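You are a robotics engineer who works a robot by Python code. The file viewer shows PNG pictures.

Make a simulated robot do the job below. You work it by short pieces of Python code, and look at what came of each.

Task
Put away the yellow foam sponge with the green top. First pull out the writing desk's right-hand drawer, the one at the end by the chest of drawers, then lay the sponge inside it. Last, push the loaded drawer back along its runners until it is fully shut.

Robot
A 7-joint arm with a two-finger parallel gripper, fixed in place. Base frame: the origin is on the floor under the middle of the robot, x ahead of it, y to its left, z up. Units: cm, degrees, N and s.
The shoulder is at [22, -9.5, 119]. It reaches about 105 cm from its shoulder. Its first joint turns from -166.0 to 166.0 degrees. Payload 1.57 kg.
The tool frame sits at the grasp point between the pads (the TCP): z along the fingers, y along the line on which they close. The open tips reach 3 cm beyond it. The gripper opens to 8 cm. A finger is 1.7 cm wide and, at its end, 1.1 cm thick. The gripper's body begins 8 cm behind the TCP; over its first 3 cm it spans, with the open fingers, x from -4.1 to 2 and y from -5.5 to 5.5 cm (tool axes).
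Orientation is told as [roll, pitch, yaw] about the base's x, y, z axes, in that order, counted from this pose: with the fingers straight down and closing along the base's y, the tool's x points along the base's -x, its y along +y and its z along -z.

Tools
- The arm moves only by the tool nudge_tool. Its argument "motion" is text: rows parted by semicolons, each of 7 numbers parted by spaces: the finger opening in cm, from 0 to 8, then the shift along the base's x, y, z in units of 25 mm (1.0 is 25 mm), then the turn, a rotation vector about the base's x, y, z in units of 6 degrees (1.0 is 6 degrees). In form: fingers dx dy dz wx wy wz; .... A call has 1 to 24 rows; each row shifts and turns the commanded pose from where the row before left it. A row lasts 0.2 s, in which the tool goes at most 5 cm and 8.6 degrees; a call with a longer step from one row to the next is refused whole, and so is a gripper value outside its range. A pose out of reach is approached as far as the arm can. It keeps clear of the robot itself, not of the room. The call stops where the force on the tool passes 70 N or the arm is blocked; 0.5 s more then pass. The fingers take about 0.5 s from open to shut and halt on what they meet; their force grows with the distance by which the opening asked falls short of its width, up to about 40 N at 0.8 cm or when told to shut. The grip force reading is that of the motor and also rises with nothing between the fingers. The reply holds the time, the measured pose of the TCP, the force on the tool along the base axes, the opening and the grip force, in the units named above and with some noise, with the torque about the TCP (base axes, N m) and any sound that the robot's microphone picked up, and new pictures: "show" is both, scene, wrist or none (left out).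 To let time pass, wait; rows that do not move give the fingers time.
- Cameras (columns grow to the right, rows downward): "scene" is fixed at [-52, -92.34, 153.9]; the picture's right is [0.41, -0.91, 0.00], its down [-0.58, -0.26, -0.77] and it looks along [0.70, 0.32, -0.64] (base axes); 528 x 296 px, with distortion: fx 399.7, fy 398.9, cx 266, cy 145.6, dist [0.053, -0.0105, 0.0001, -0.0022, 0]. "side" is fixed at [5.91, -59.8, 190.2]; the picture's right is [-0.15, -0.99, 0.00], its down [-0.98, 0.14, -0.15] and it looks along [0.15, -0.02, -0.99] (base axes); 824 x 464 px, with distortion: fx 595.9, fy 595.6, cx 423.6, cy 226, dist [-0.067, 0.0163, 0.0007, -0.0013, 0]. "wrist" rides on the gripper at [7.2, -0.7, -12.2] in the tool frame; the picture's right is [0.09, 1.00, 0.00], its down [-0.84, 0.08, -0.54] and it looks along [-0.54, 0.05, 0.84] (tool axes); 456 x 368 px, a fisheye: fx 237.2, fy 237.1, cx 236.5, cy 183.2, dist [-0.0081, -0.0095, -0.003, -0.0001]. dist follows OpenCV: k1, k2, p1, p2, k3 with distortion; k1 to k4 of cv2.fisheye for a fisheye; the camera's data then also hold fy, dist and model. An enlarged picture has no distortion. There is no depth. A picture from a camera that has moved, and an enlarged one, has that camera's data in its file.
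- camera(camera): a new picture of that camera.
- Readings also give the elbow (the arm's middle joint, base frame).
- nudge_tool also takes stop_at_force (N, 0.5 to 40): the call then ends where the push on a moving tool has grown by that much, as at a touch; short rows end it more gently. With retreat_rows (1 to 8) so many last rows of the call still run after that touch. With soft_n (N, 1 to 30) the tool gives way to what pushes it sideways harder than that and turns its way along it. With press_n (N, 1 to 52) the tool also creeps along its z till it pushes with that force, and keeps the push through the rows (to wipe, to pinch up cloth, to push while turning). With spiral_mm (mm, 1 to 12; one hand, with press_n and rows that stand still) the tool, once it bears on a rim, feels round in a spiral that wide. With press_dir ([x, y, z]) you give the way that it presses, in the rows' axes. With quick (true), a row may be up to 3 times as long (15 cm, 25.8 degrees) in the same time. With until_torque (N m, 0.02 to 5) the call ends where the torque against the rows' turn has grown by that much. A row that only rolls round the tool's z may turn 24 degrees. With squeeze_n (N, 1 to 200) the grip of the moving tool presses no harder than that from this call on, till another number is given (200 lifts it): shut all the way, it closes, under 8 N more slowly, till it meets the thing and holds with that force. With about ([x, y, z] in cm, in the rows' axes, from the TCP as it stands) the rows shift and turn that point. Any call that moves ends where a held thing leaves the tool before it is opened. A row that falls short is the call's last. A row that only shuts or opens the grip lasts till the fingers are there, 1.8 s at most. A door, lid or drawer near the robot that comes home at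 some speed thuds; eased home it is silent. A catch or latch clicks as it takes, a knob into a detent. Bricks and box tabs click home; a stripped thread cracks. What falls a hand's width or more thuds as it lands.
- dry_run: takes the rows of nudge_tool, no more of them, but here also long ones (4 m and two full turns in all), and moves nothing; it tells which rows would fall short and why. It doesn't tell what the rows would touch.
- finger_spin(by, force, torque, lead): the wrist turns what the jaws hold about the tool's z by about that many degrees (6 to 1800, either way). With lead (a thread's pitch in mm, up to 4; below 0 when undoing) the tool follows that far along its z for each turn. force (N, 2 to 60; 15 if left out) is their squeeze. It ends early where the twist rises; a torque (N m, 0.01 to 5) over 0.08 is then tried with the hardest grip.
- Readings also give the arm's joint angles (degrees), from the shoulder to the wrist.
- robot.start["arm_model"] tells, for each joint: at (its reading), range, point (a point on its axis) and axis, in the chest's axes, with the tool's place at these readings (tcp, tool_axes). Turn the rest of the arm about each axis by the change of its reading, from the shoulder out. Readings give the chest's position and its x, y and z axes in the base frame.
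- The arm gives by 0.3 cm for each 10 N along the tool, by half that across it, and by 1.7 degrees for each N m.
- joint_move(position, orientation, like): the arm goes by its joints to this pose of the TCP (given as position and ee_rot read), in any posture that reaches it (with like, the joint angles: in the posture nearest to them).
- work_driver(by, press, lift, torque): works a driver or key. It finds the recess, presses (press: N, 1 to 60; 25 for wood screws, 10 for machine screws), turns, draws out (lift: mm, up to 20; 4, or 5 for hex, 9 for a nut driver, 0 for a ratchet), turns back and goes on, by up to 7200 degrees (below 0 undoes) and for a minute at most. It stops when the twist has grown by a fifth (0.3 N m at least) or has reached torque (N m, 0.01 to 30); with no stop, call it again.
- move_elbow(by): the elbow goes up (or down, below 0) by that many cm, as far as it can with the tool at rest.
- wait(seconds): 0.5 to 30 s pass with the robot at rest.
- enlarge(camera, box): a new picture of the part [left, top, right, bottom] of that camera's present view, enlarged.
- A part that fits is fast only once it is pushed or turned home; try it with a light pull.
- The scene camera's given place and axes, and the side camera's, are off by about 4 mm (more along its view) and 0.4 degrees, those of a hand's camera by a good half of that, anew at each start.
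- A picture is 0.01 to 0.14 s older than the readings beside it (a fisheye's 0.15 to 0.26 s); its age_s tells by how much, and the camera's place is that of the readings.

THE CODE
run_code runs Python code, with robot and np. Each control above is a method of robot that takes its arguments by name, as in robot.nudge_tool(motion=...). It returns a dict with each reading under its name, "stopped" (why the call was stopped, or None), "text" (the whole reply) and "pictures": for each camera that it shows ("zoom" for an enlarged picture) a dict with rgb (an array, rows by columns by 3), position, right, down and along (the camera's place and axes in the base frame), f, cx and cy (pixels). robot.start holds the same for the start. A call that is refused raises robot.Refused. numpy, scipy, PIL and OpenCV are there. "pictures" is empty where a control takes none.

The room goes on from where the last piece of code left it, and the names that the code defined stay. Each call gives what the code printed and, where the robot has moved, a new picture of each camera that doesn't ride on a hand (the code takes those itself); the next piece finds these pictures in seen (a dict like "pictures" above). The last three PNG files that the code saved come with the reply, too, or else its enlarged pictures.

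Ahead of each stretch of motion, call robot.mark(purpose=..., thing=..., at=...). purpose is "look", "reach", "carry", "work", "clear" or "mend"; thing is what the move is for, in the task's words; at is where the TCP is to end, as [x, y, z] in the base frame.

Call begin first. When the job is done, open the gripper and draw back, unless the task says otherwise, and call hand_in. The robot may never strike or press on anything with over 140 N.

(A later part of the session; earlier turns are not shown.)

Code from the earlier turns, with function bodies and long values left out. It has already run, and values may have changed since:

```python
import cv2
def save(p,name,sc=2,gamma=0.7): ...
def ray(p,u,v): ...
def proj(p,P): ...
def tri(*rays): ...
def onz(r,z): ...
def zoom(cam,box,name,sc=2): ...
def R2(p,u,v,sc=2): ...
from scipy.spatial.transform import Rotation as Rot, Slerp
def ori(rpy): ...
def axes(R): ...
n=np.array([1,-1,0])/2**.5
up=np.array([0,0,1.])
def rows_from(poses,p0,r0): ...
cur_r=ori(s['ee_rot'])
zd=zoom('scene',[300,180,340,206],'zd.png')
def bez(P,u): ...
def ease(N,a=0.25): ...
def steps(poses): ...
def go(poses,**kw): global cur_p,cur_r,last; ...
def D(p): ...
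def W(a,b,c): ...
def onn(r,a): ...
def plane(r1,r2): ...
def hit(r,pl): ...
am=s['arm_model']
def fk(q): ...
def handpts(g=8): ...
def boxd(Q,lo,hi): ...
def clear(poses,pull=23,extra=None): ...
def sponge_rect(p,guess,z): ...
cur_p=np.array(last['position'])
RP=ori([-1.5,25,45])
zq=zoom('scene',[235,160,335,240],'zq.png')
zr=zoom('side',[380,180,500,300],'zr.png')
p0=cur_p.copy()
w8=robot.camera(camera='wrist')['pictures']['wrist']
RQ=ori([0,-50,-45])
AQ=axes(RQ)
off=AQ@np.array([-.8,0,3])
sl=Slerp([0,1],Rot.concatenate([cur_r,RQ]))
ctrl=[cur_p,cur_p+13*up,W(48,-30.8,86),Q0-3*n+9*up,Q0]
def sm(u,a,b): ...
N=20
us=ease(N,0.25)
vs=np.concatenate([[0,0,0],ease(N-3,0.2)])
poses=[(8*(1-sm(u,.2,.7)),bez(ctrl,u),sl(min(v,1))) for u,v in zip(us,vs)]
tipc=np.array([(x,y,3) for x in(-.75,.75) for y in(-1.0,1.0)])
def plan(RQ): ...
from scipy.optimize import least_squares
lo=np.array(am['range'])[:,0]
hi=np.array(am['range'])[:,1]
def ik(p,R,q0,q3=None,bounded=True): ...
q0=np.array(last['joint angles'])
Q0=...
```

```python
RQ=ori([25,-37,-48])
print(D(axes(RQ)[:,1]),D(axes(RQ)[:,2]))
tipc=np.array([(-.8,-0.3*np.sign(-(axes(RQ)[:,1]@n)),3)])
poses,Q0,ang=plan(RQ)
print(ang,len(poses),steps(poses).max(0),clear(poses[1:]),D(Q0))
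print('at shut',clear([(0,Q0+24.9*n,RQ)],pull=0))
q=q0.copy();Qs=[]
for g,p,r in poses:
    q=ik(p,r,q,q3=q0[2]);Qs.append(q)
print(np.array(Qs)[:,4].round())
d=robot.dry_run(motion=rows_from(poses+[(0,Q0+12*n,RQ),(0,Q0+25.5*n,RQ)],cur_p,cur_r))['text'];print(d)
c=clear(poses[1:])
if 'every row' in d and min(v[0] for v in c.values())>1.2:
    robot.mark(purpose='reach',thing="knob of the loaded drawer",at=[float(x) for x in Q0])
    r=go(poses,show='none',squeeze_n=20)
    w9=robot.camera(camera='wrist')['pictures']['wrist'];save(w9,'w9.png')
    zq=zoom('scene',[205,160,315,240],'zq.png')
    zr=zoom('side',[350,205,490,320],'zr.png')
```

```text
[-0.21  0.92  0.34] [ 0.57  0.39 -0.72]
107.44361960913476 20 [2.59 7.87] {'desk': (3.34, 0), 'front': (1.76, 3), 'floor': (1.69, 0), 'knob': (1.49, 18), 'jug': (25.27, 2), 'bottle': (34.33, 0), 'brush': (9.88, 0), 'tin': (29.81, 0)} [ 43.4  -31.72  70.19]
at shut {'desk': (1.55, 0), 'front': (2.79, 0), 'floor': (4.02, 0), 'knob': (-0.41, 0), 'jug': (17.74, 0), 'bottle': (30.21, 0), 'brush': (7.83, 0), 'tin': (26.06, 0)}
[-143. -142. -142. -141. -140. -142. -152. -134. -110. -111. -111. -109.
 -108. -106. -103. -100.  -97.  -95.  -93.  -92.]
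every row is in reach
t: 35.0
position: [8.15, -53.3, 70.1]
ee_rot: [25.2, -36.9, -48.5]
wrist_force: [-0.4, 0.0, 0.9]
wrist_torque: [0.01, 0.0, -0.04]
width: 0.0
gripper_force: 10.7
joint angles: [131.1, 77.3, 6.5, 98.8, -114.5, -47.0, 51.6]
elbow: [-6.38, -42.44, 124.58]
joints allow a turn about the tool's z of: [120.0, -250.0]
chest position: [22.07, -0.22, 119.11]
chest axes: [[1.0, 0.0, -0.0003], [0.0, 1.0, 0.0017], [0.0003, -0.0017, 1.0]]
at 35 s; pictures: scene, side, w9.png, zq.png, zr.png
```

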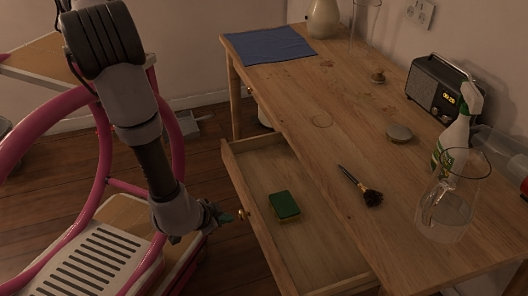

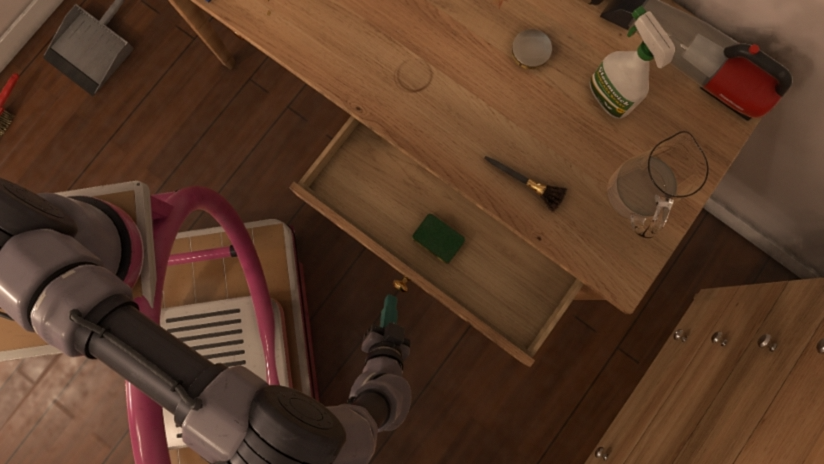

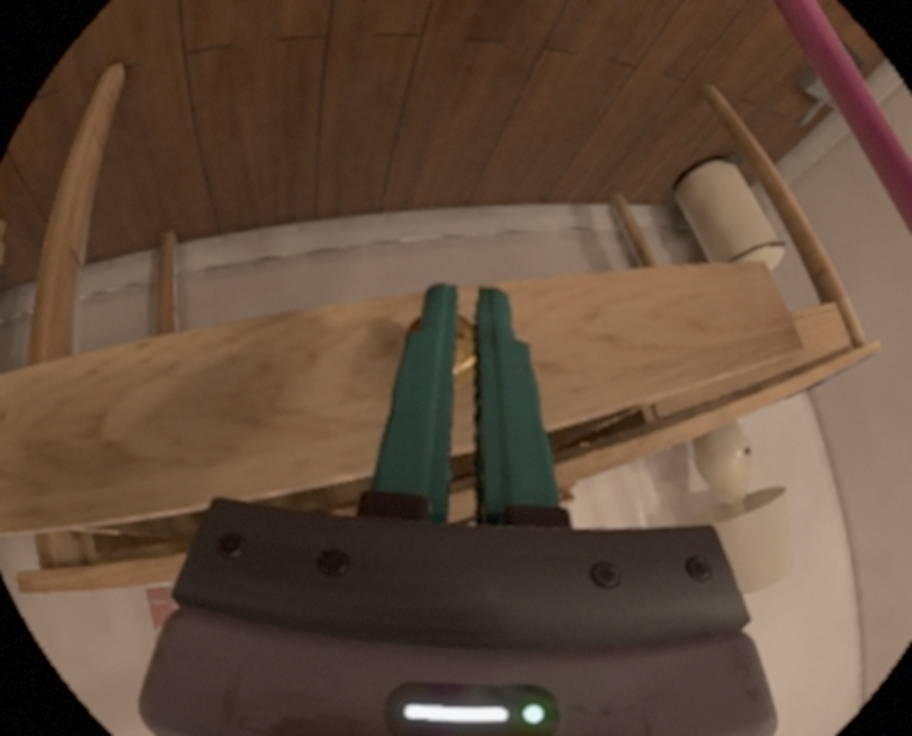

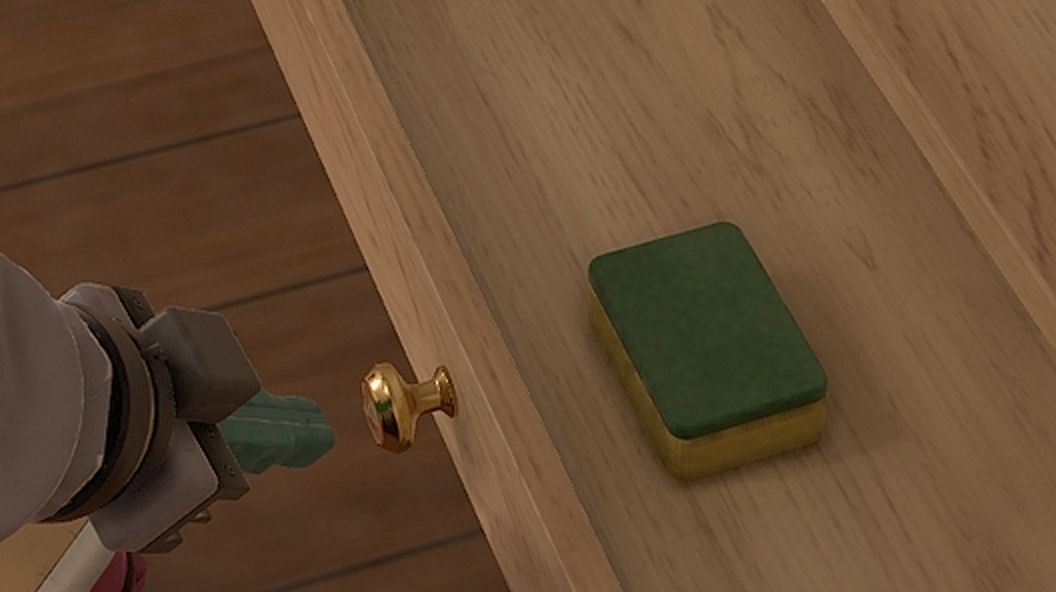

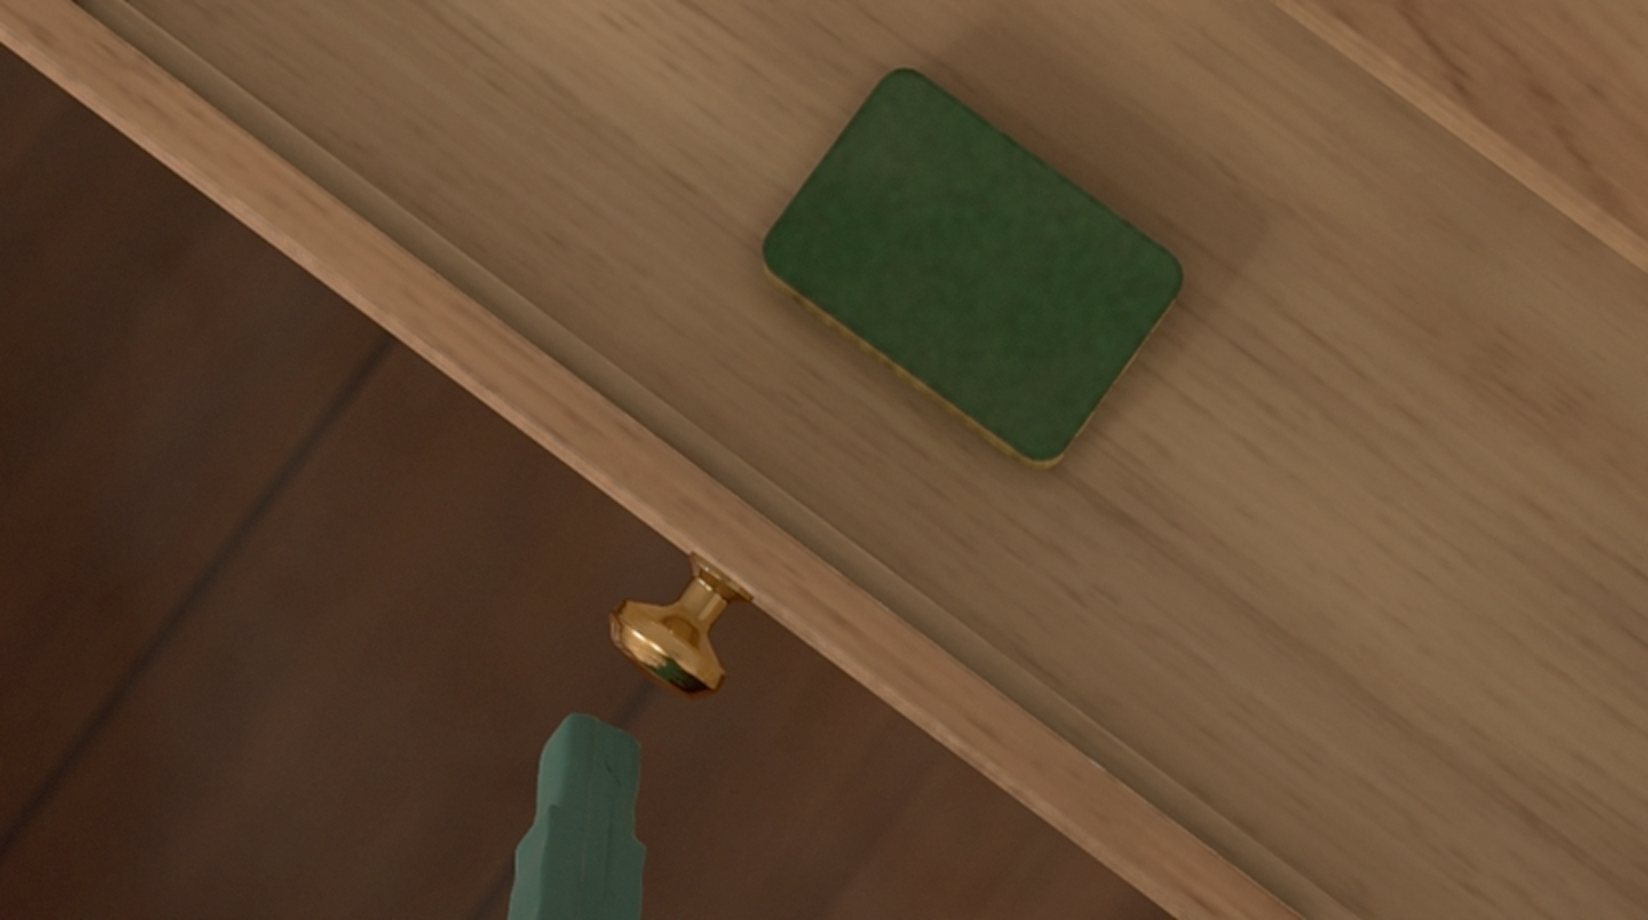

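```python
tp=D(tri(R2(zq,332,430),R2(zr,616,728))[0]);kf=D(tri(R2(zq,372,412),R2(zr,650,664))[0]);print(tp,kf)
dz=float(np.clip(kf[2]-tp[2],-0.3,0.3))
p0=cur_p.copy()
poses=[(0,p0+23.3*u*n+dz*min(1,u/0.07)*up,RQ) for u in ease(22,0.33)]
d=robot.dry_run(motion=rows_from(poses,cur_p,cur_r))['text'];print(d,steps(poses).max(0))
if 'every row' in d and abs(tp[1]-kf[1])<0.6 and abs(tp[2]-kf[2])<0.7:
    robot.mark(purpose='work',thing="loaded drawer",at=[float(x) for x in p0+24.9*n+dz*up])
    r=go(poses,show='none');print(D(np.array(r['position'])))
    w10=robot.camera(camera='wrist')['pictures']['wrist'];save(w10,'w10.png')
    zq=zoom('scene',[270,165,350,215],'zq.png')
```

```text
[ 45.87 -31.01  68.18] [ 47.62 -30.71  68.15]
every row is in reach [1.58 0.  ]
t: 39.7
position: [24.25, -69.23, 70.21]
ee_rot: [25.1, -36.4, -48.3]
wrist_force: [-8.5, 9.9, 3.1]
wrist_torque: [0.13, 0.07, 0.04]
width: 0.0
gripper_force: 11.2
joint angles: [111.3, 80.9, 11.9, 83.3, -112.3, -44.2, 71.0]
elbow: [6.91, -50.68, 121.74]
joints allow a turn about the tool's z of: [100.0, -270.0]
chest position: [22.06, -0.2, 119.11]
chest axes: [[1.0, 0.0, -0.0003], [0.0, 1.0, 0.0015], [0.0003, -0.0015, 1.0]]
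[ 66.1  -31.81  70.21]
at 40 s; pictures: scene, side, w10.png, zq.png
```

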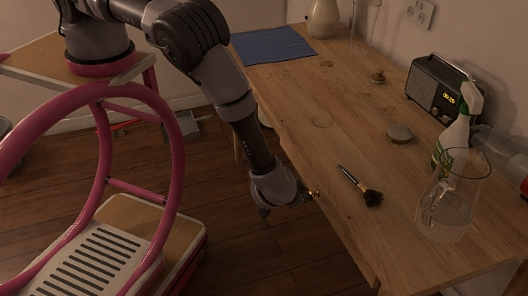

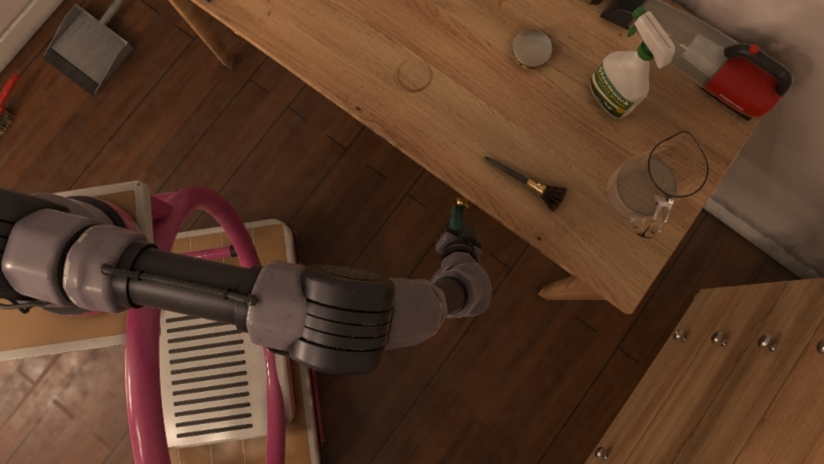

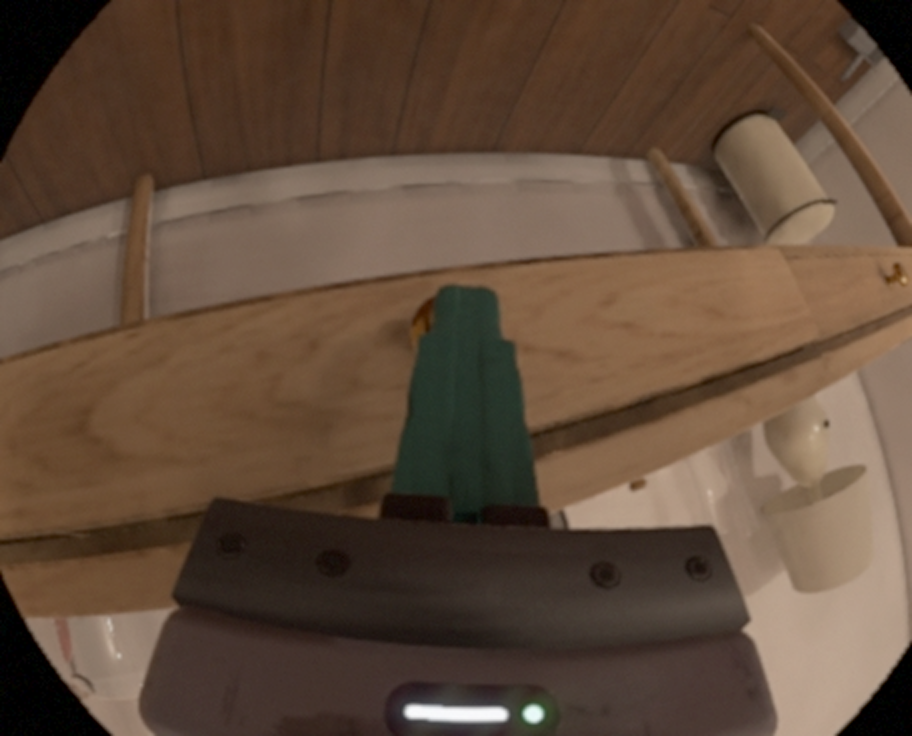

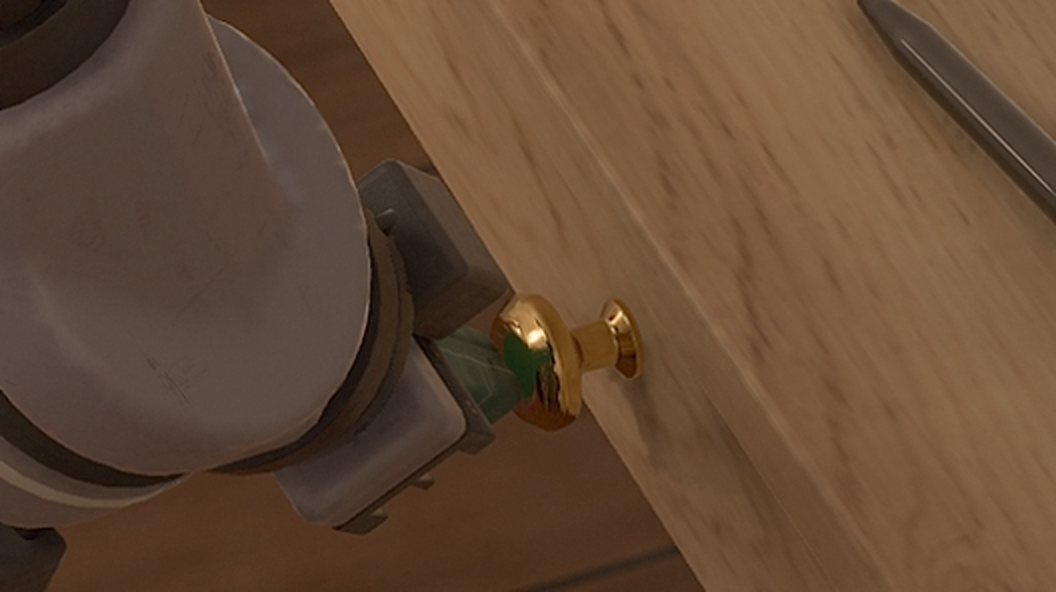

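```python
p0=cur_p.copy()
ds=np.cumsum([.45,.45,.45,.35,.3,.2,.2,.2,.15])
r=go([(0,p0+a*n,RQ) for a in ds],show='none',stop_at_force=8);print(D(np.array(r['position'])),D(np.array(r['wrist_force'])))
w11=robot.camera(camera='wrist')['pictures']['wrist'];save(w11,'w11.png')
zd2=zoom('scene',[300,180,340,206],'zd2.png')
zb2=zoom('side',[440,95,620,250],'zb2.png')
```

```text
t: 41.7
position: [25.56, -70.74, 70.15]
ee_rot: [24.9, -36.4, -48.1]
wrist_force: [-2.8, 2.0, 1.2]
wrist_torque: [0.01, 0.01, -0.01]
width: 0.0
gripper_force: 11.1
joint angles: [109.4, 81.3, 11.7, 81.3, -111.8, -44.7, 72.7]
elbow: [8.58, -51.19, 121.72]
joints allow a turn about the tool's z of: [100.0, -270.0]
chest position: [22.09, -0.27, 119.1]
chest axes: [[1.0, 0.0001, -0.0004], [-0.0001, 1.0, 0.002], [0.0004, -0.002, 1.0]]
heard: click
stopped in row 7: the force on the tool changed by as much as was asked; the commanded pose now lies on the row's line, as far along as the tool got
[ 68.09 -31.95  70.15] [-3.39 -0.57  1.2 ]
at 42 s; pictures: scene, side, w11.png, zd2.png, zb2.png
```

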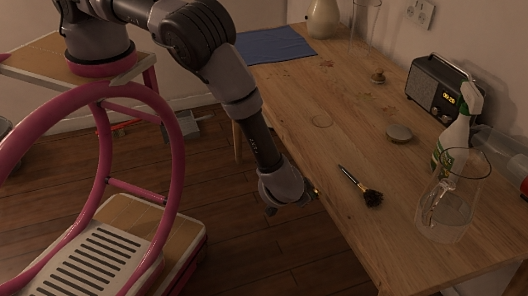

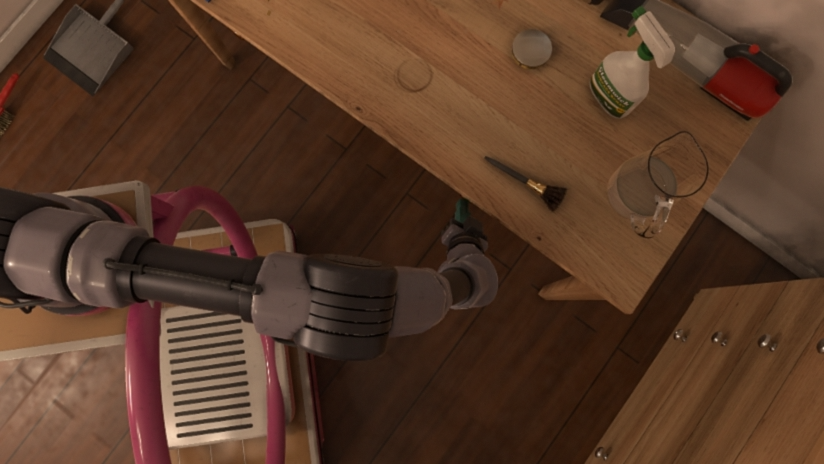

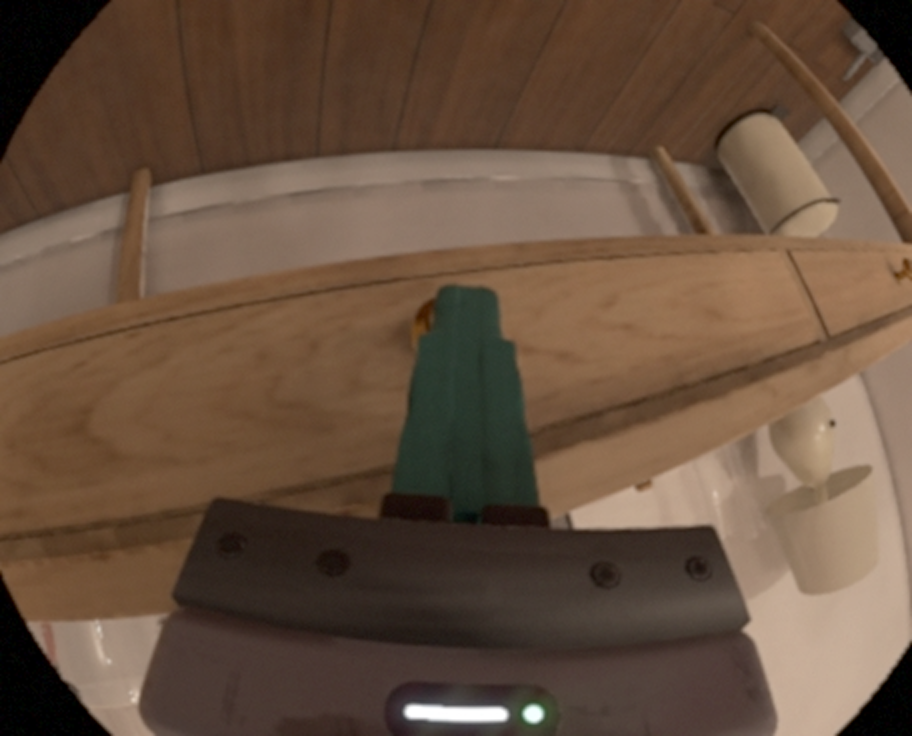

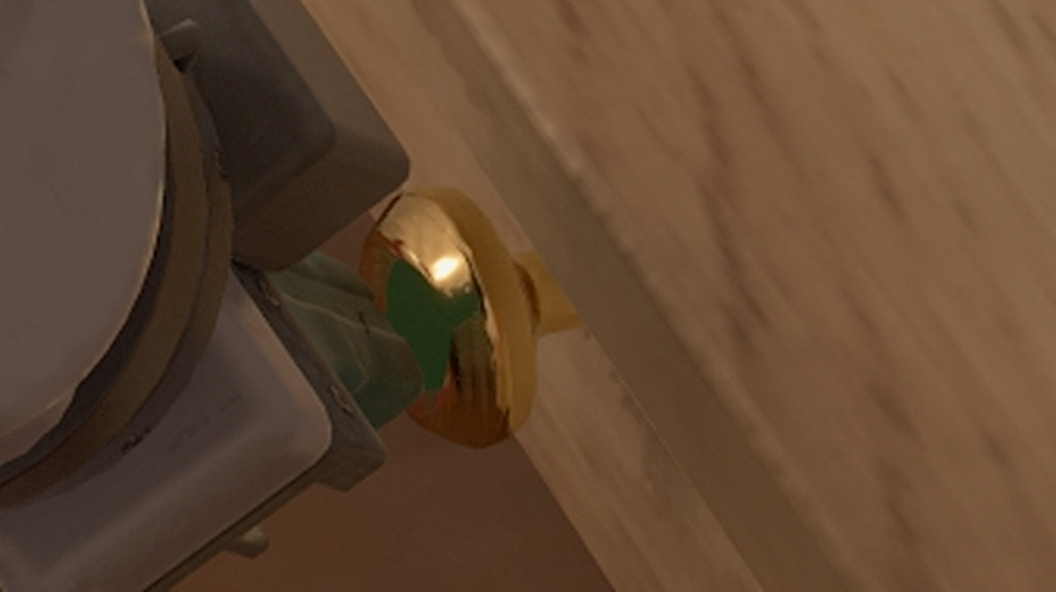

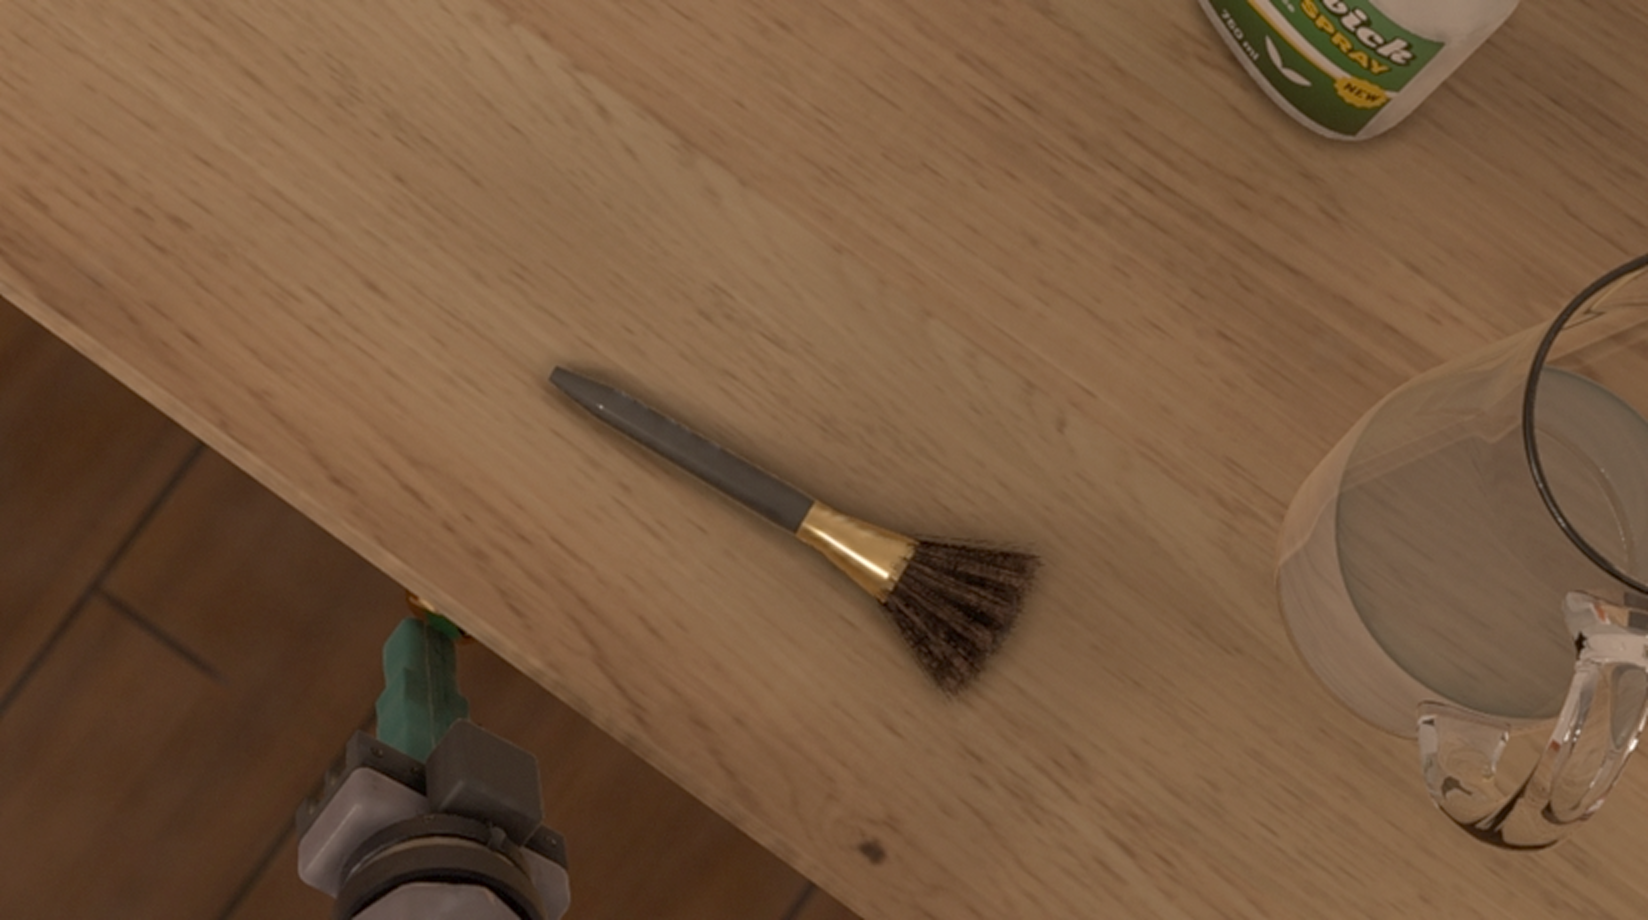

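```python
p0=cur_p.copy();E=p0-13*n+11*up
ctrl=[p0,p0-7*n+2*up,E]
poses=[(8*sm(u,.1,.5),bez(ctrl,u),cur_r) for u in ease(8,0.35)]
print(clear(poses[1:],pull=0))
d=robot.dry_run(motion=rows_from(poses,cur_p,cur_r))['text'];print(d)
if 'every row' in d:
    robot.mark(purpose='clear',thing="loaded drawer",at=[float(x) for x in E])
    r=go(poses,show='none',squeeze_n=200)
    w12=robot.camera(camera='wrist')['pictures']['wrist'];save(w12,'w12.png')
    zd3=robot.enlarge(camera='scene',box=[300,180,340,206])['pictures']['zoom']
    save(np.vstack([zd['rgb'],zd3['rgb']]),'cmp.png')
    a,b=[cv2.cvtColor(z['rgb'][80:240,165:305],cv2.COLOR_RGB2GRAY).astype(np.float32) for z in (zd,zd3)]
    print('knob shift px (39 px per cm)',cv2.phaseCorrelate(a,b))
```

```text
{'desk': (3.38, 0), 'front': (4.85, 0), 'floor': (5.98, 0), 'knob': (1.65, 0), 'jug': (19.26, 0), 'bottle': (32.02, 0), 'brush': (9.41, 0), 'tin': (27.96, 0)}
every row is in reach
t: 43.7
position: [16.52, -61.37, 81.23]
ee_rot: [24.6, -36.8, -48.1]
wrist_force: [-0.2, -0.1, -0.5]
wrist_torque: [-0.04, -0.01, 0.02]
width: 7.95
gripper_force: 0.1
joint angles: [121.4, 64.6, 10.6, 103.5, -112.3, -46.4, 64.0]
elbow: [1.42, -44.96, 133.89]
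joints allow a turn about the tool's z of: [110.0, -270.0]
chest position: [22.08, -0.24, 119.1]
chest axes: [[1.0, 0.0, -0.0004], [0.0, 1.0, 0.0018], [0.0004, -0.0018, 1.0]]
knob shift px (39 px per cm) ((-0.11181965236657732, -0.1986012137956692), 0.9025714728567336)
at 44 s; pictures: scene, side, w12.png, cmp.png
```

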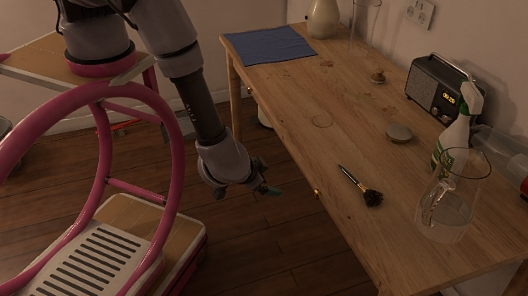

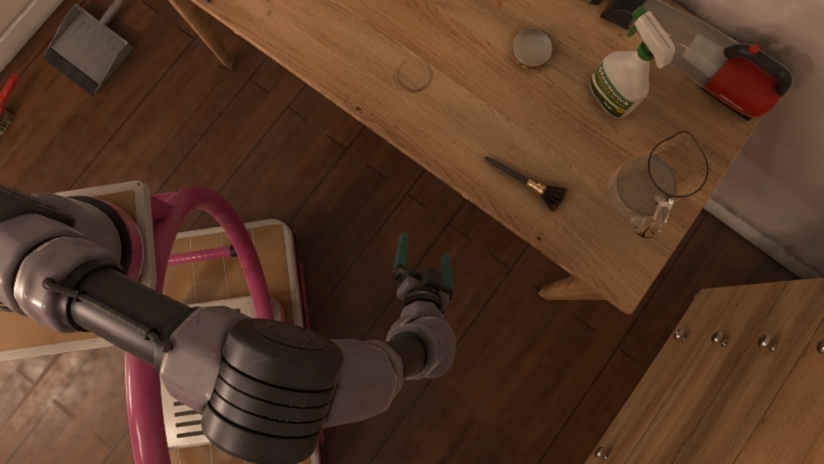

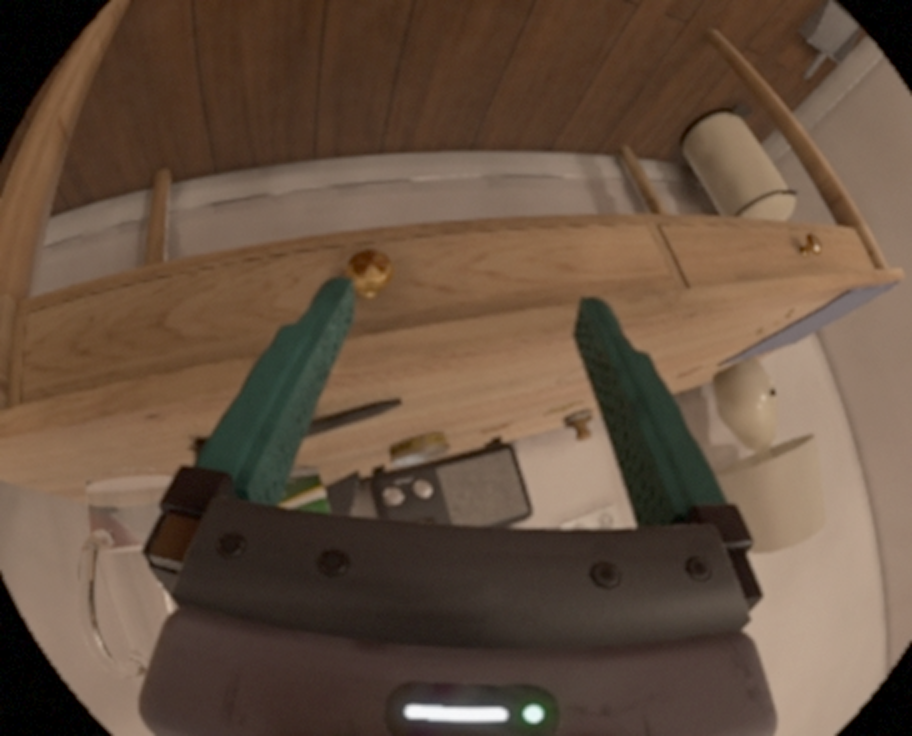

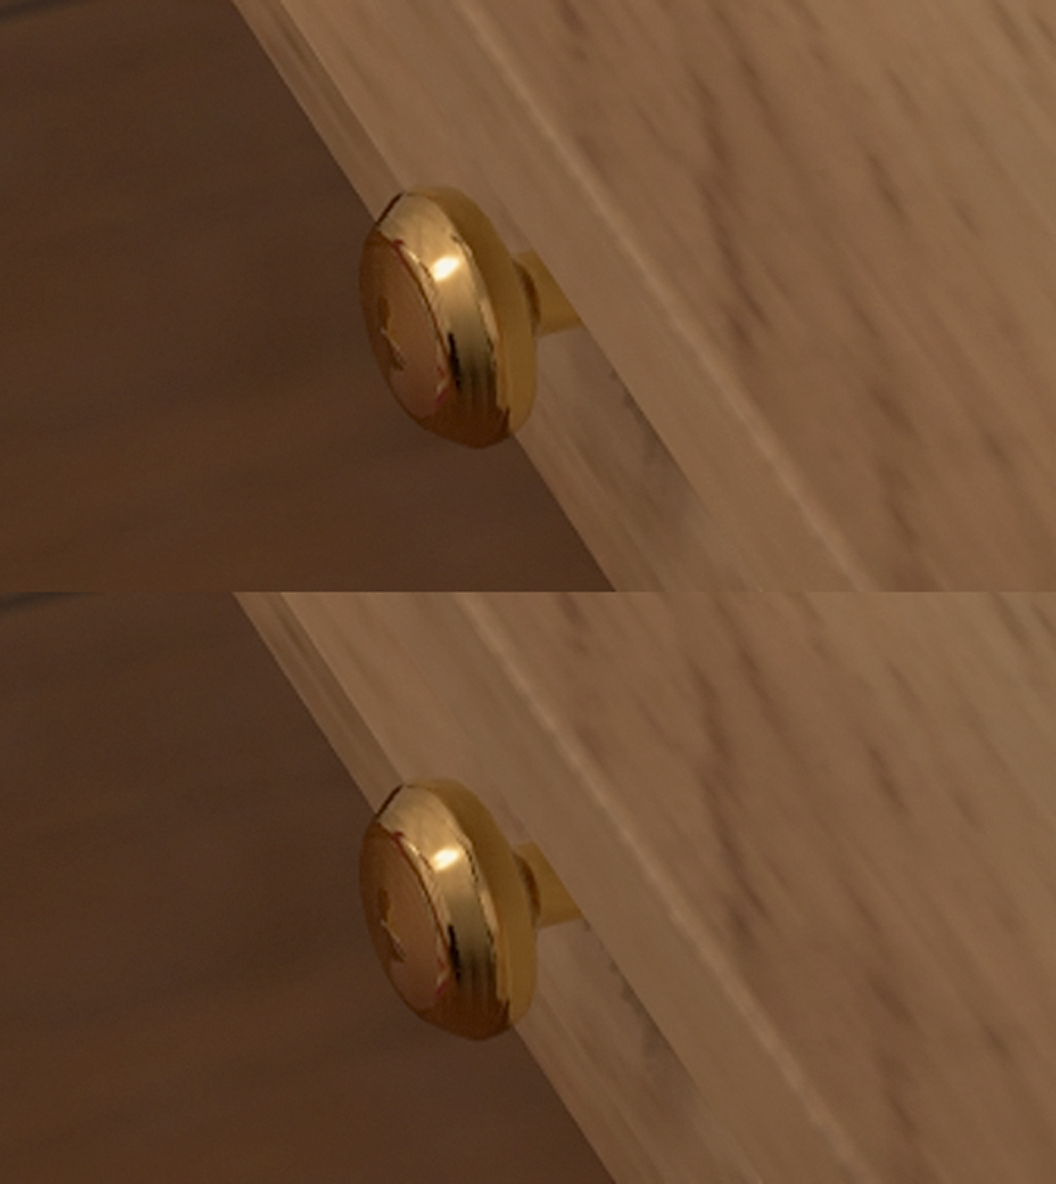

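Request:
hand_in()

```text
Handed in.
```

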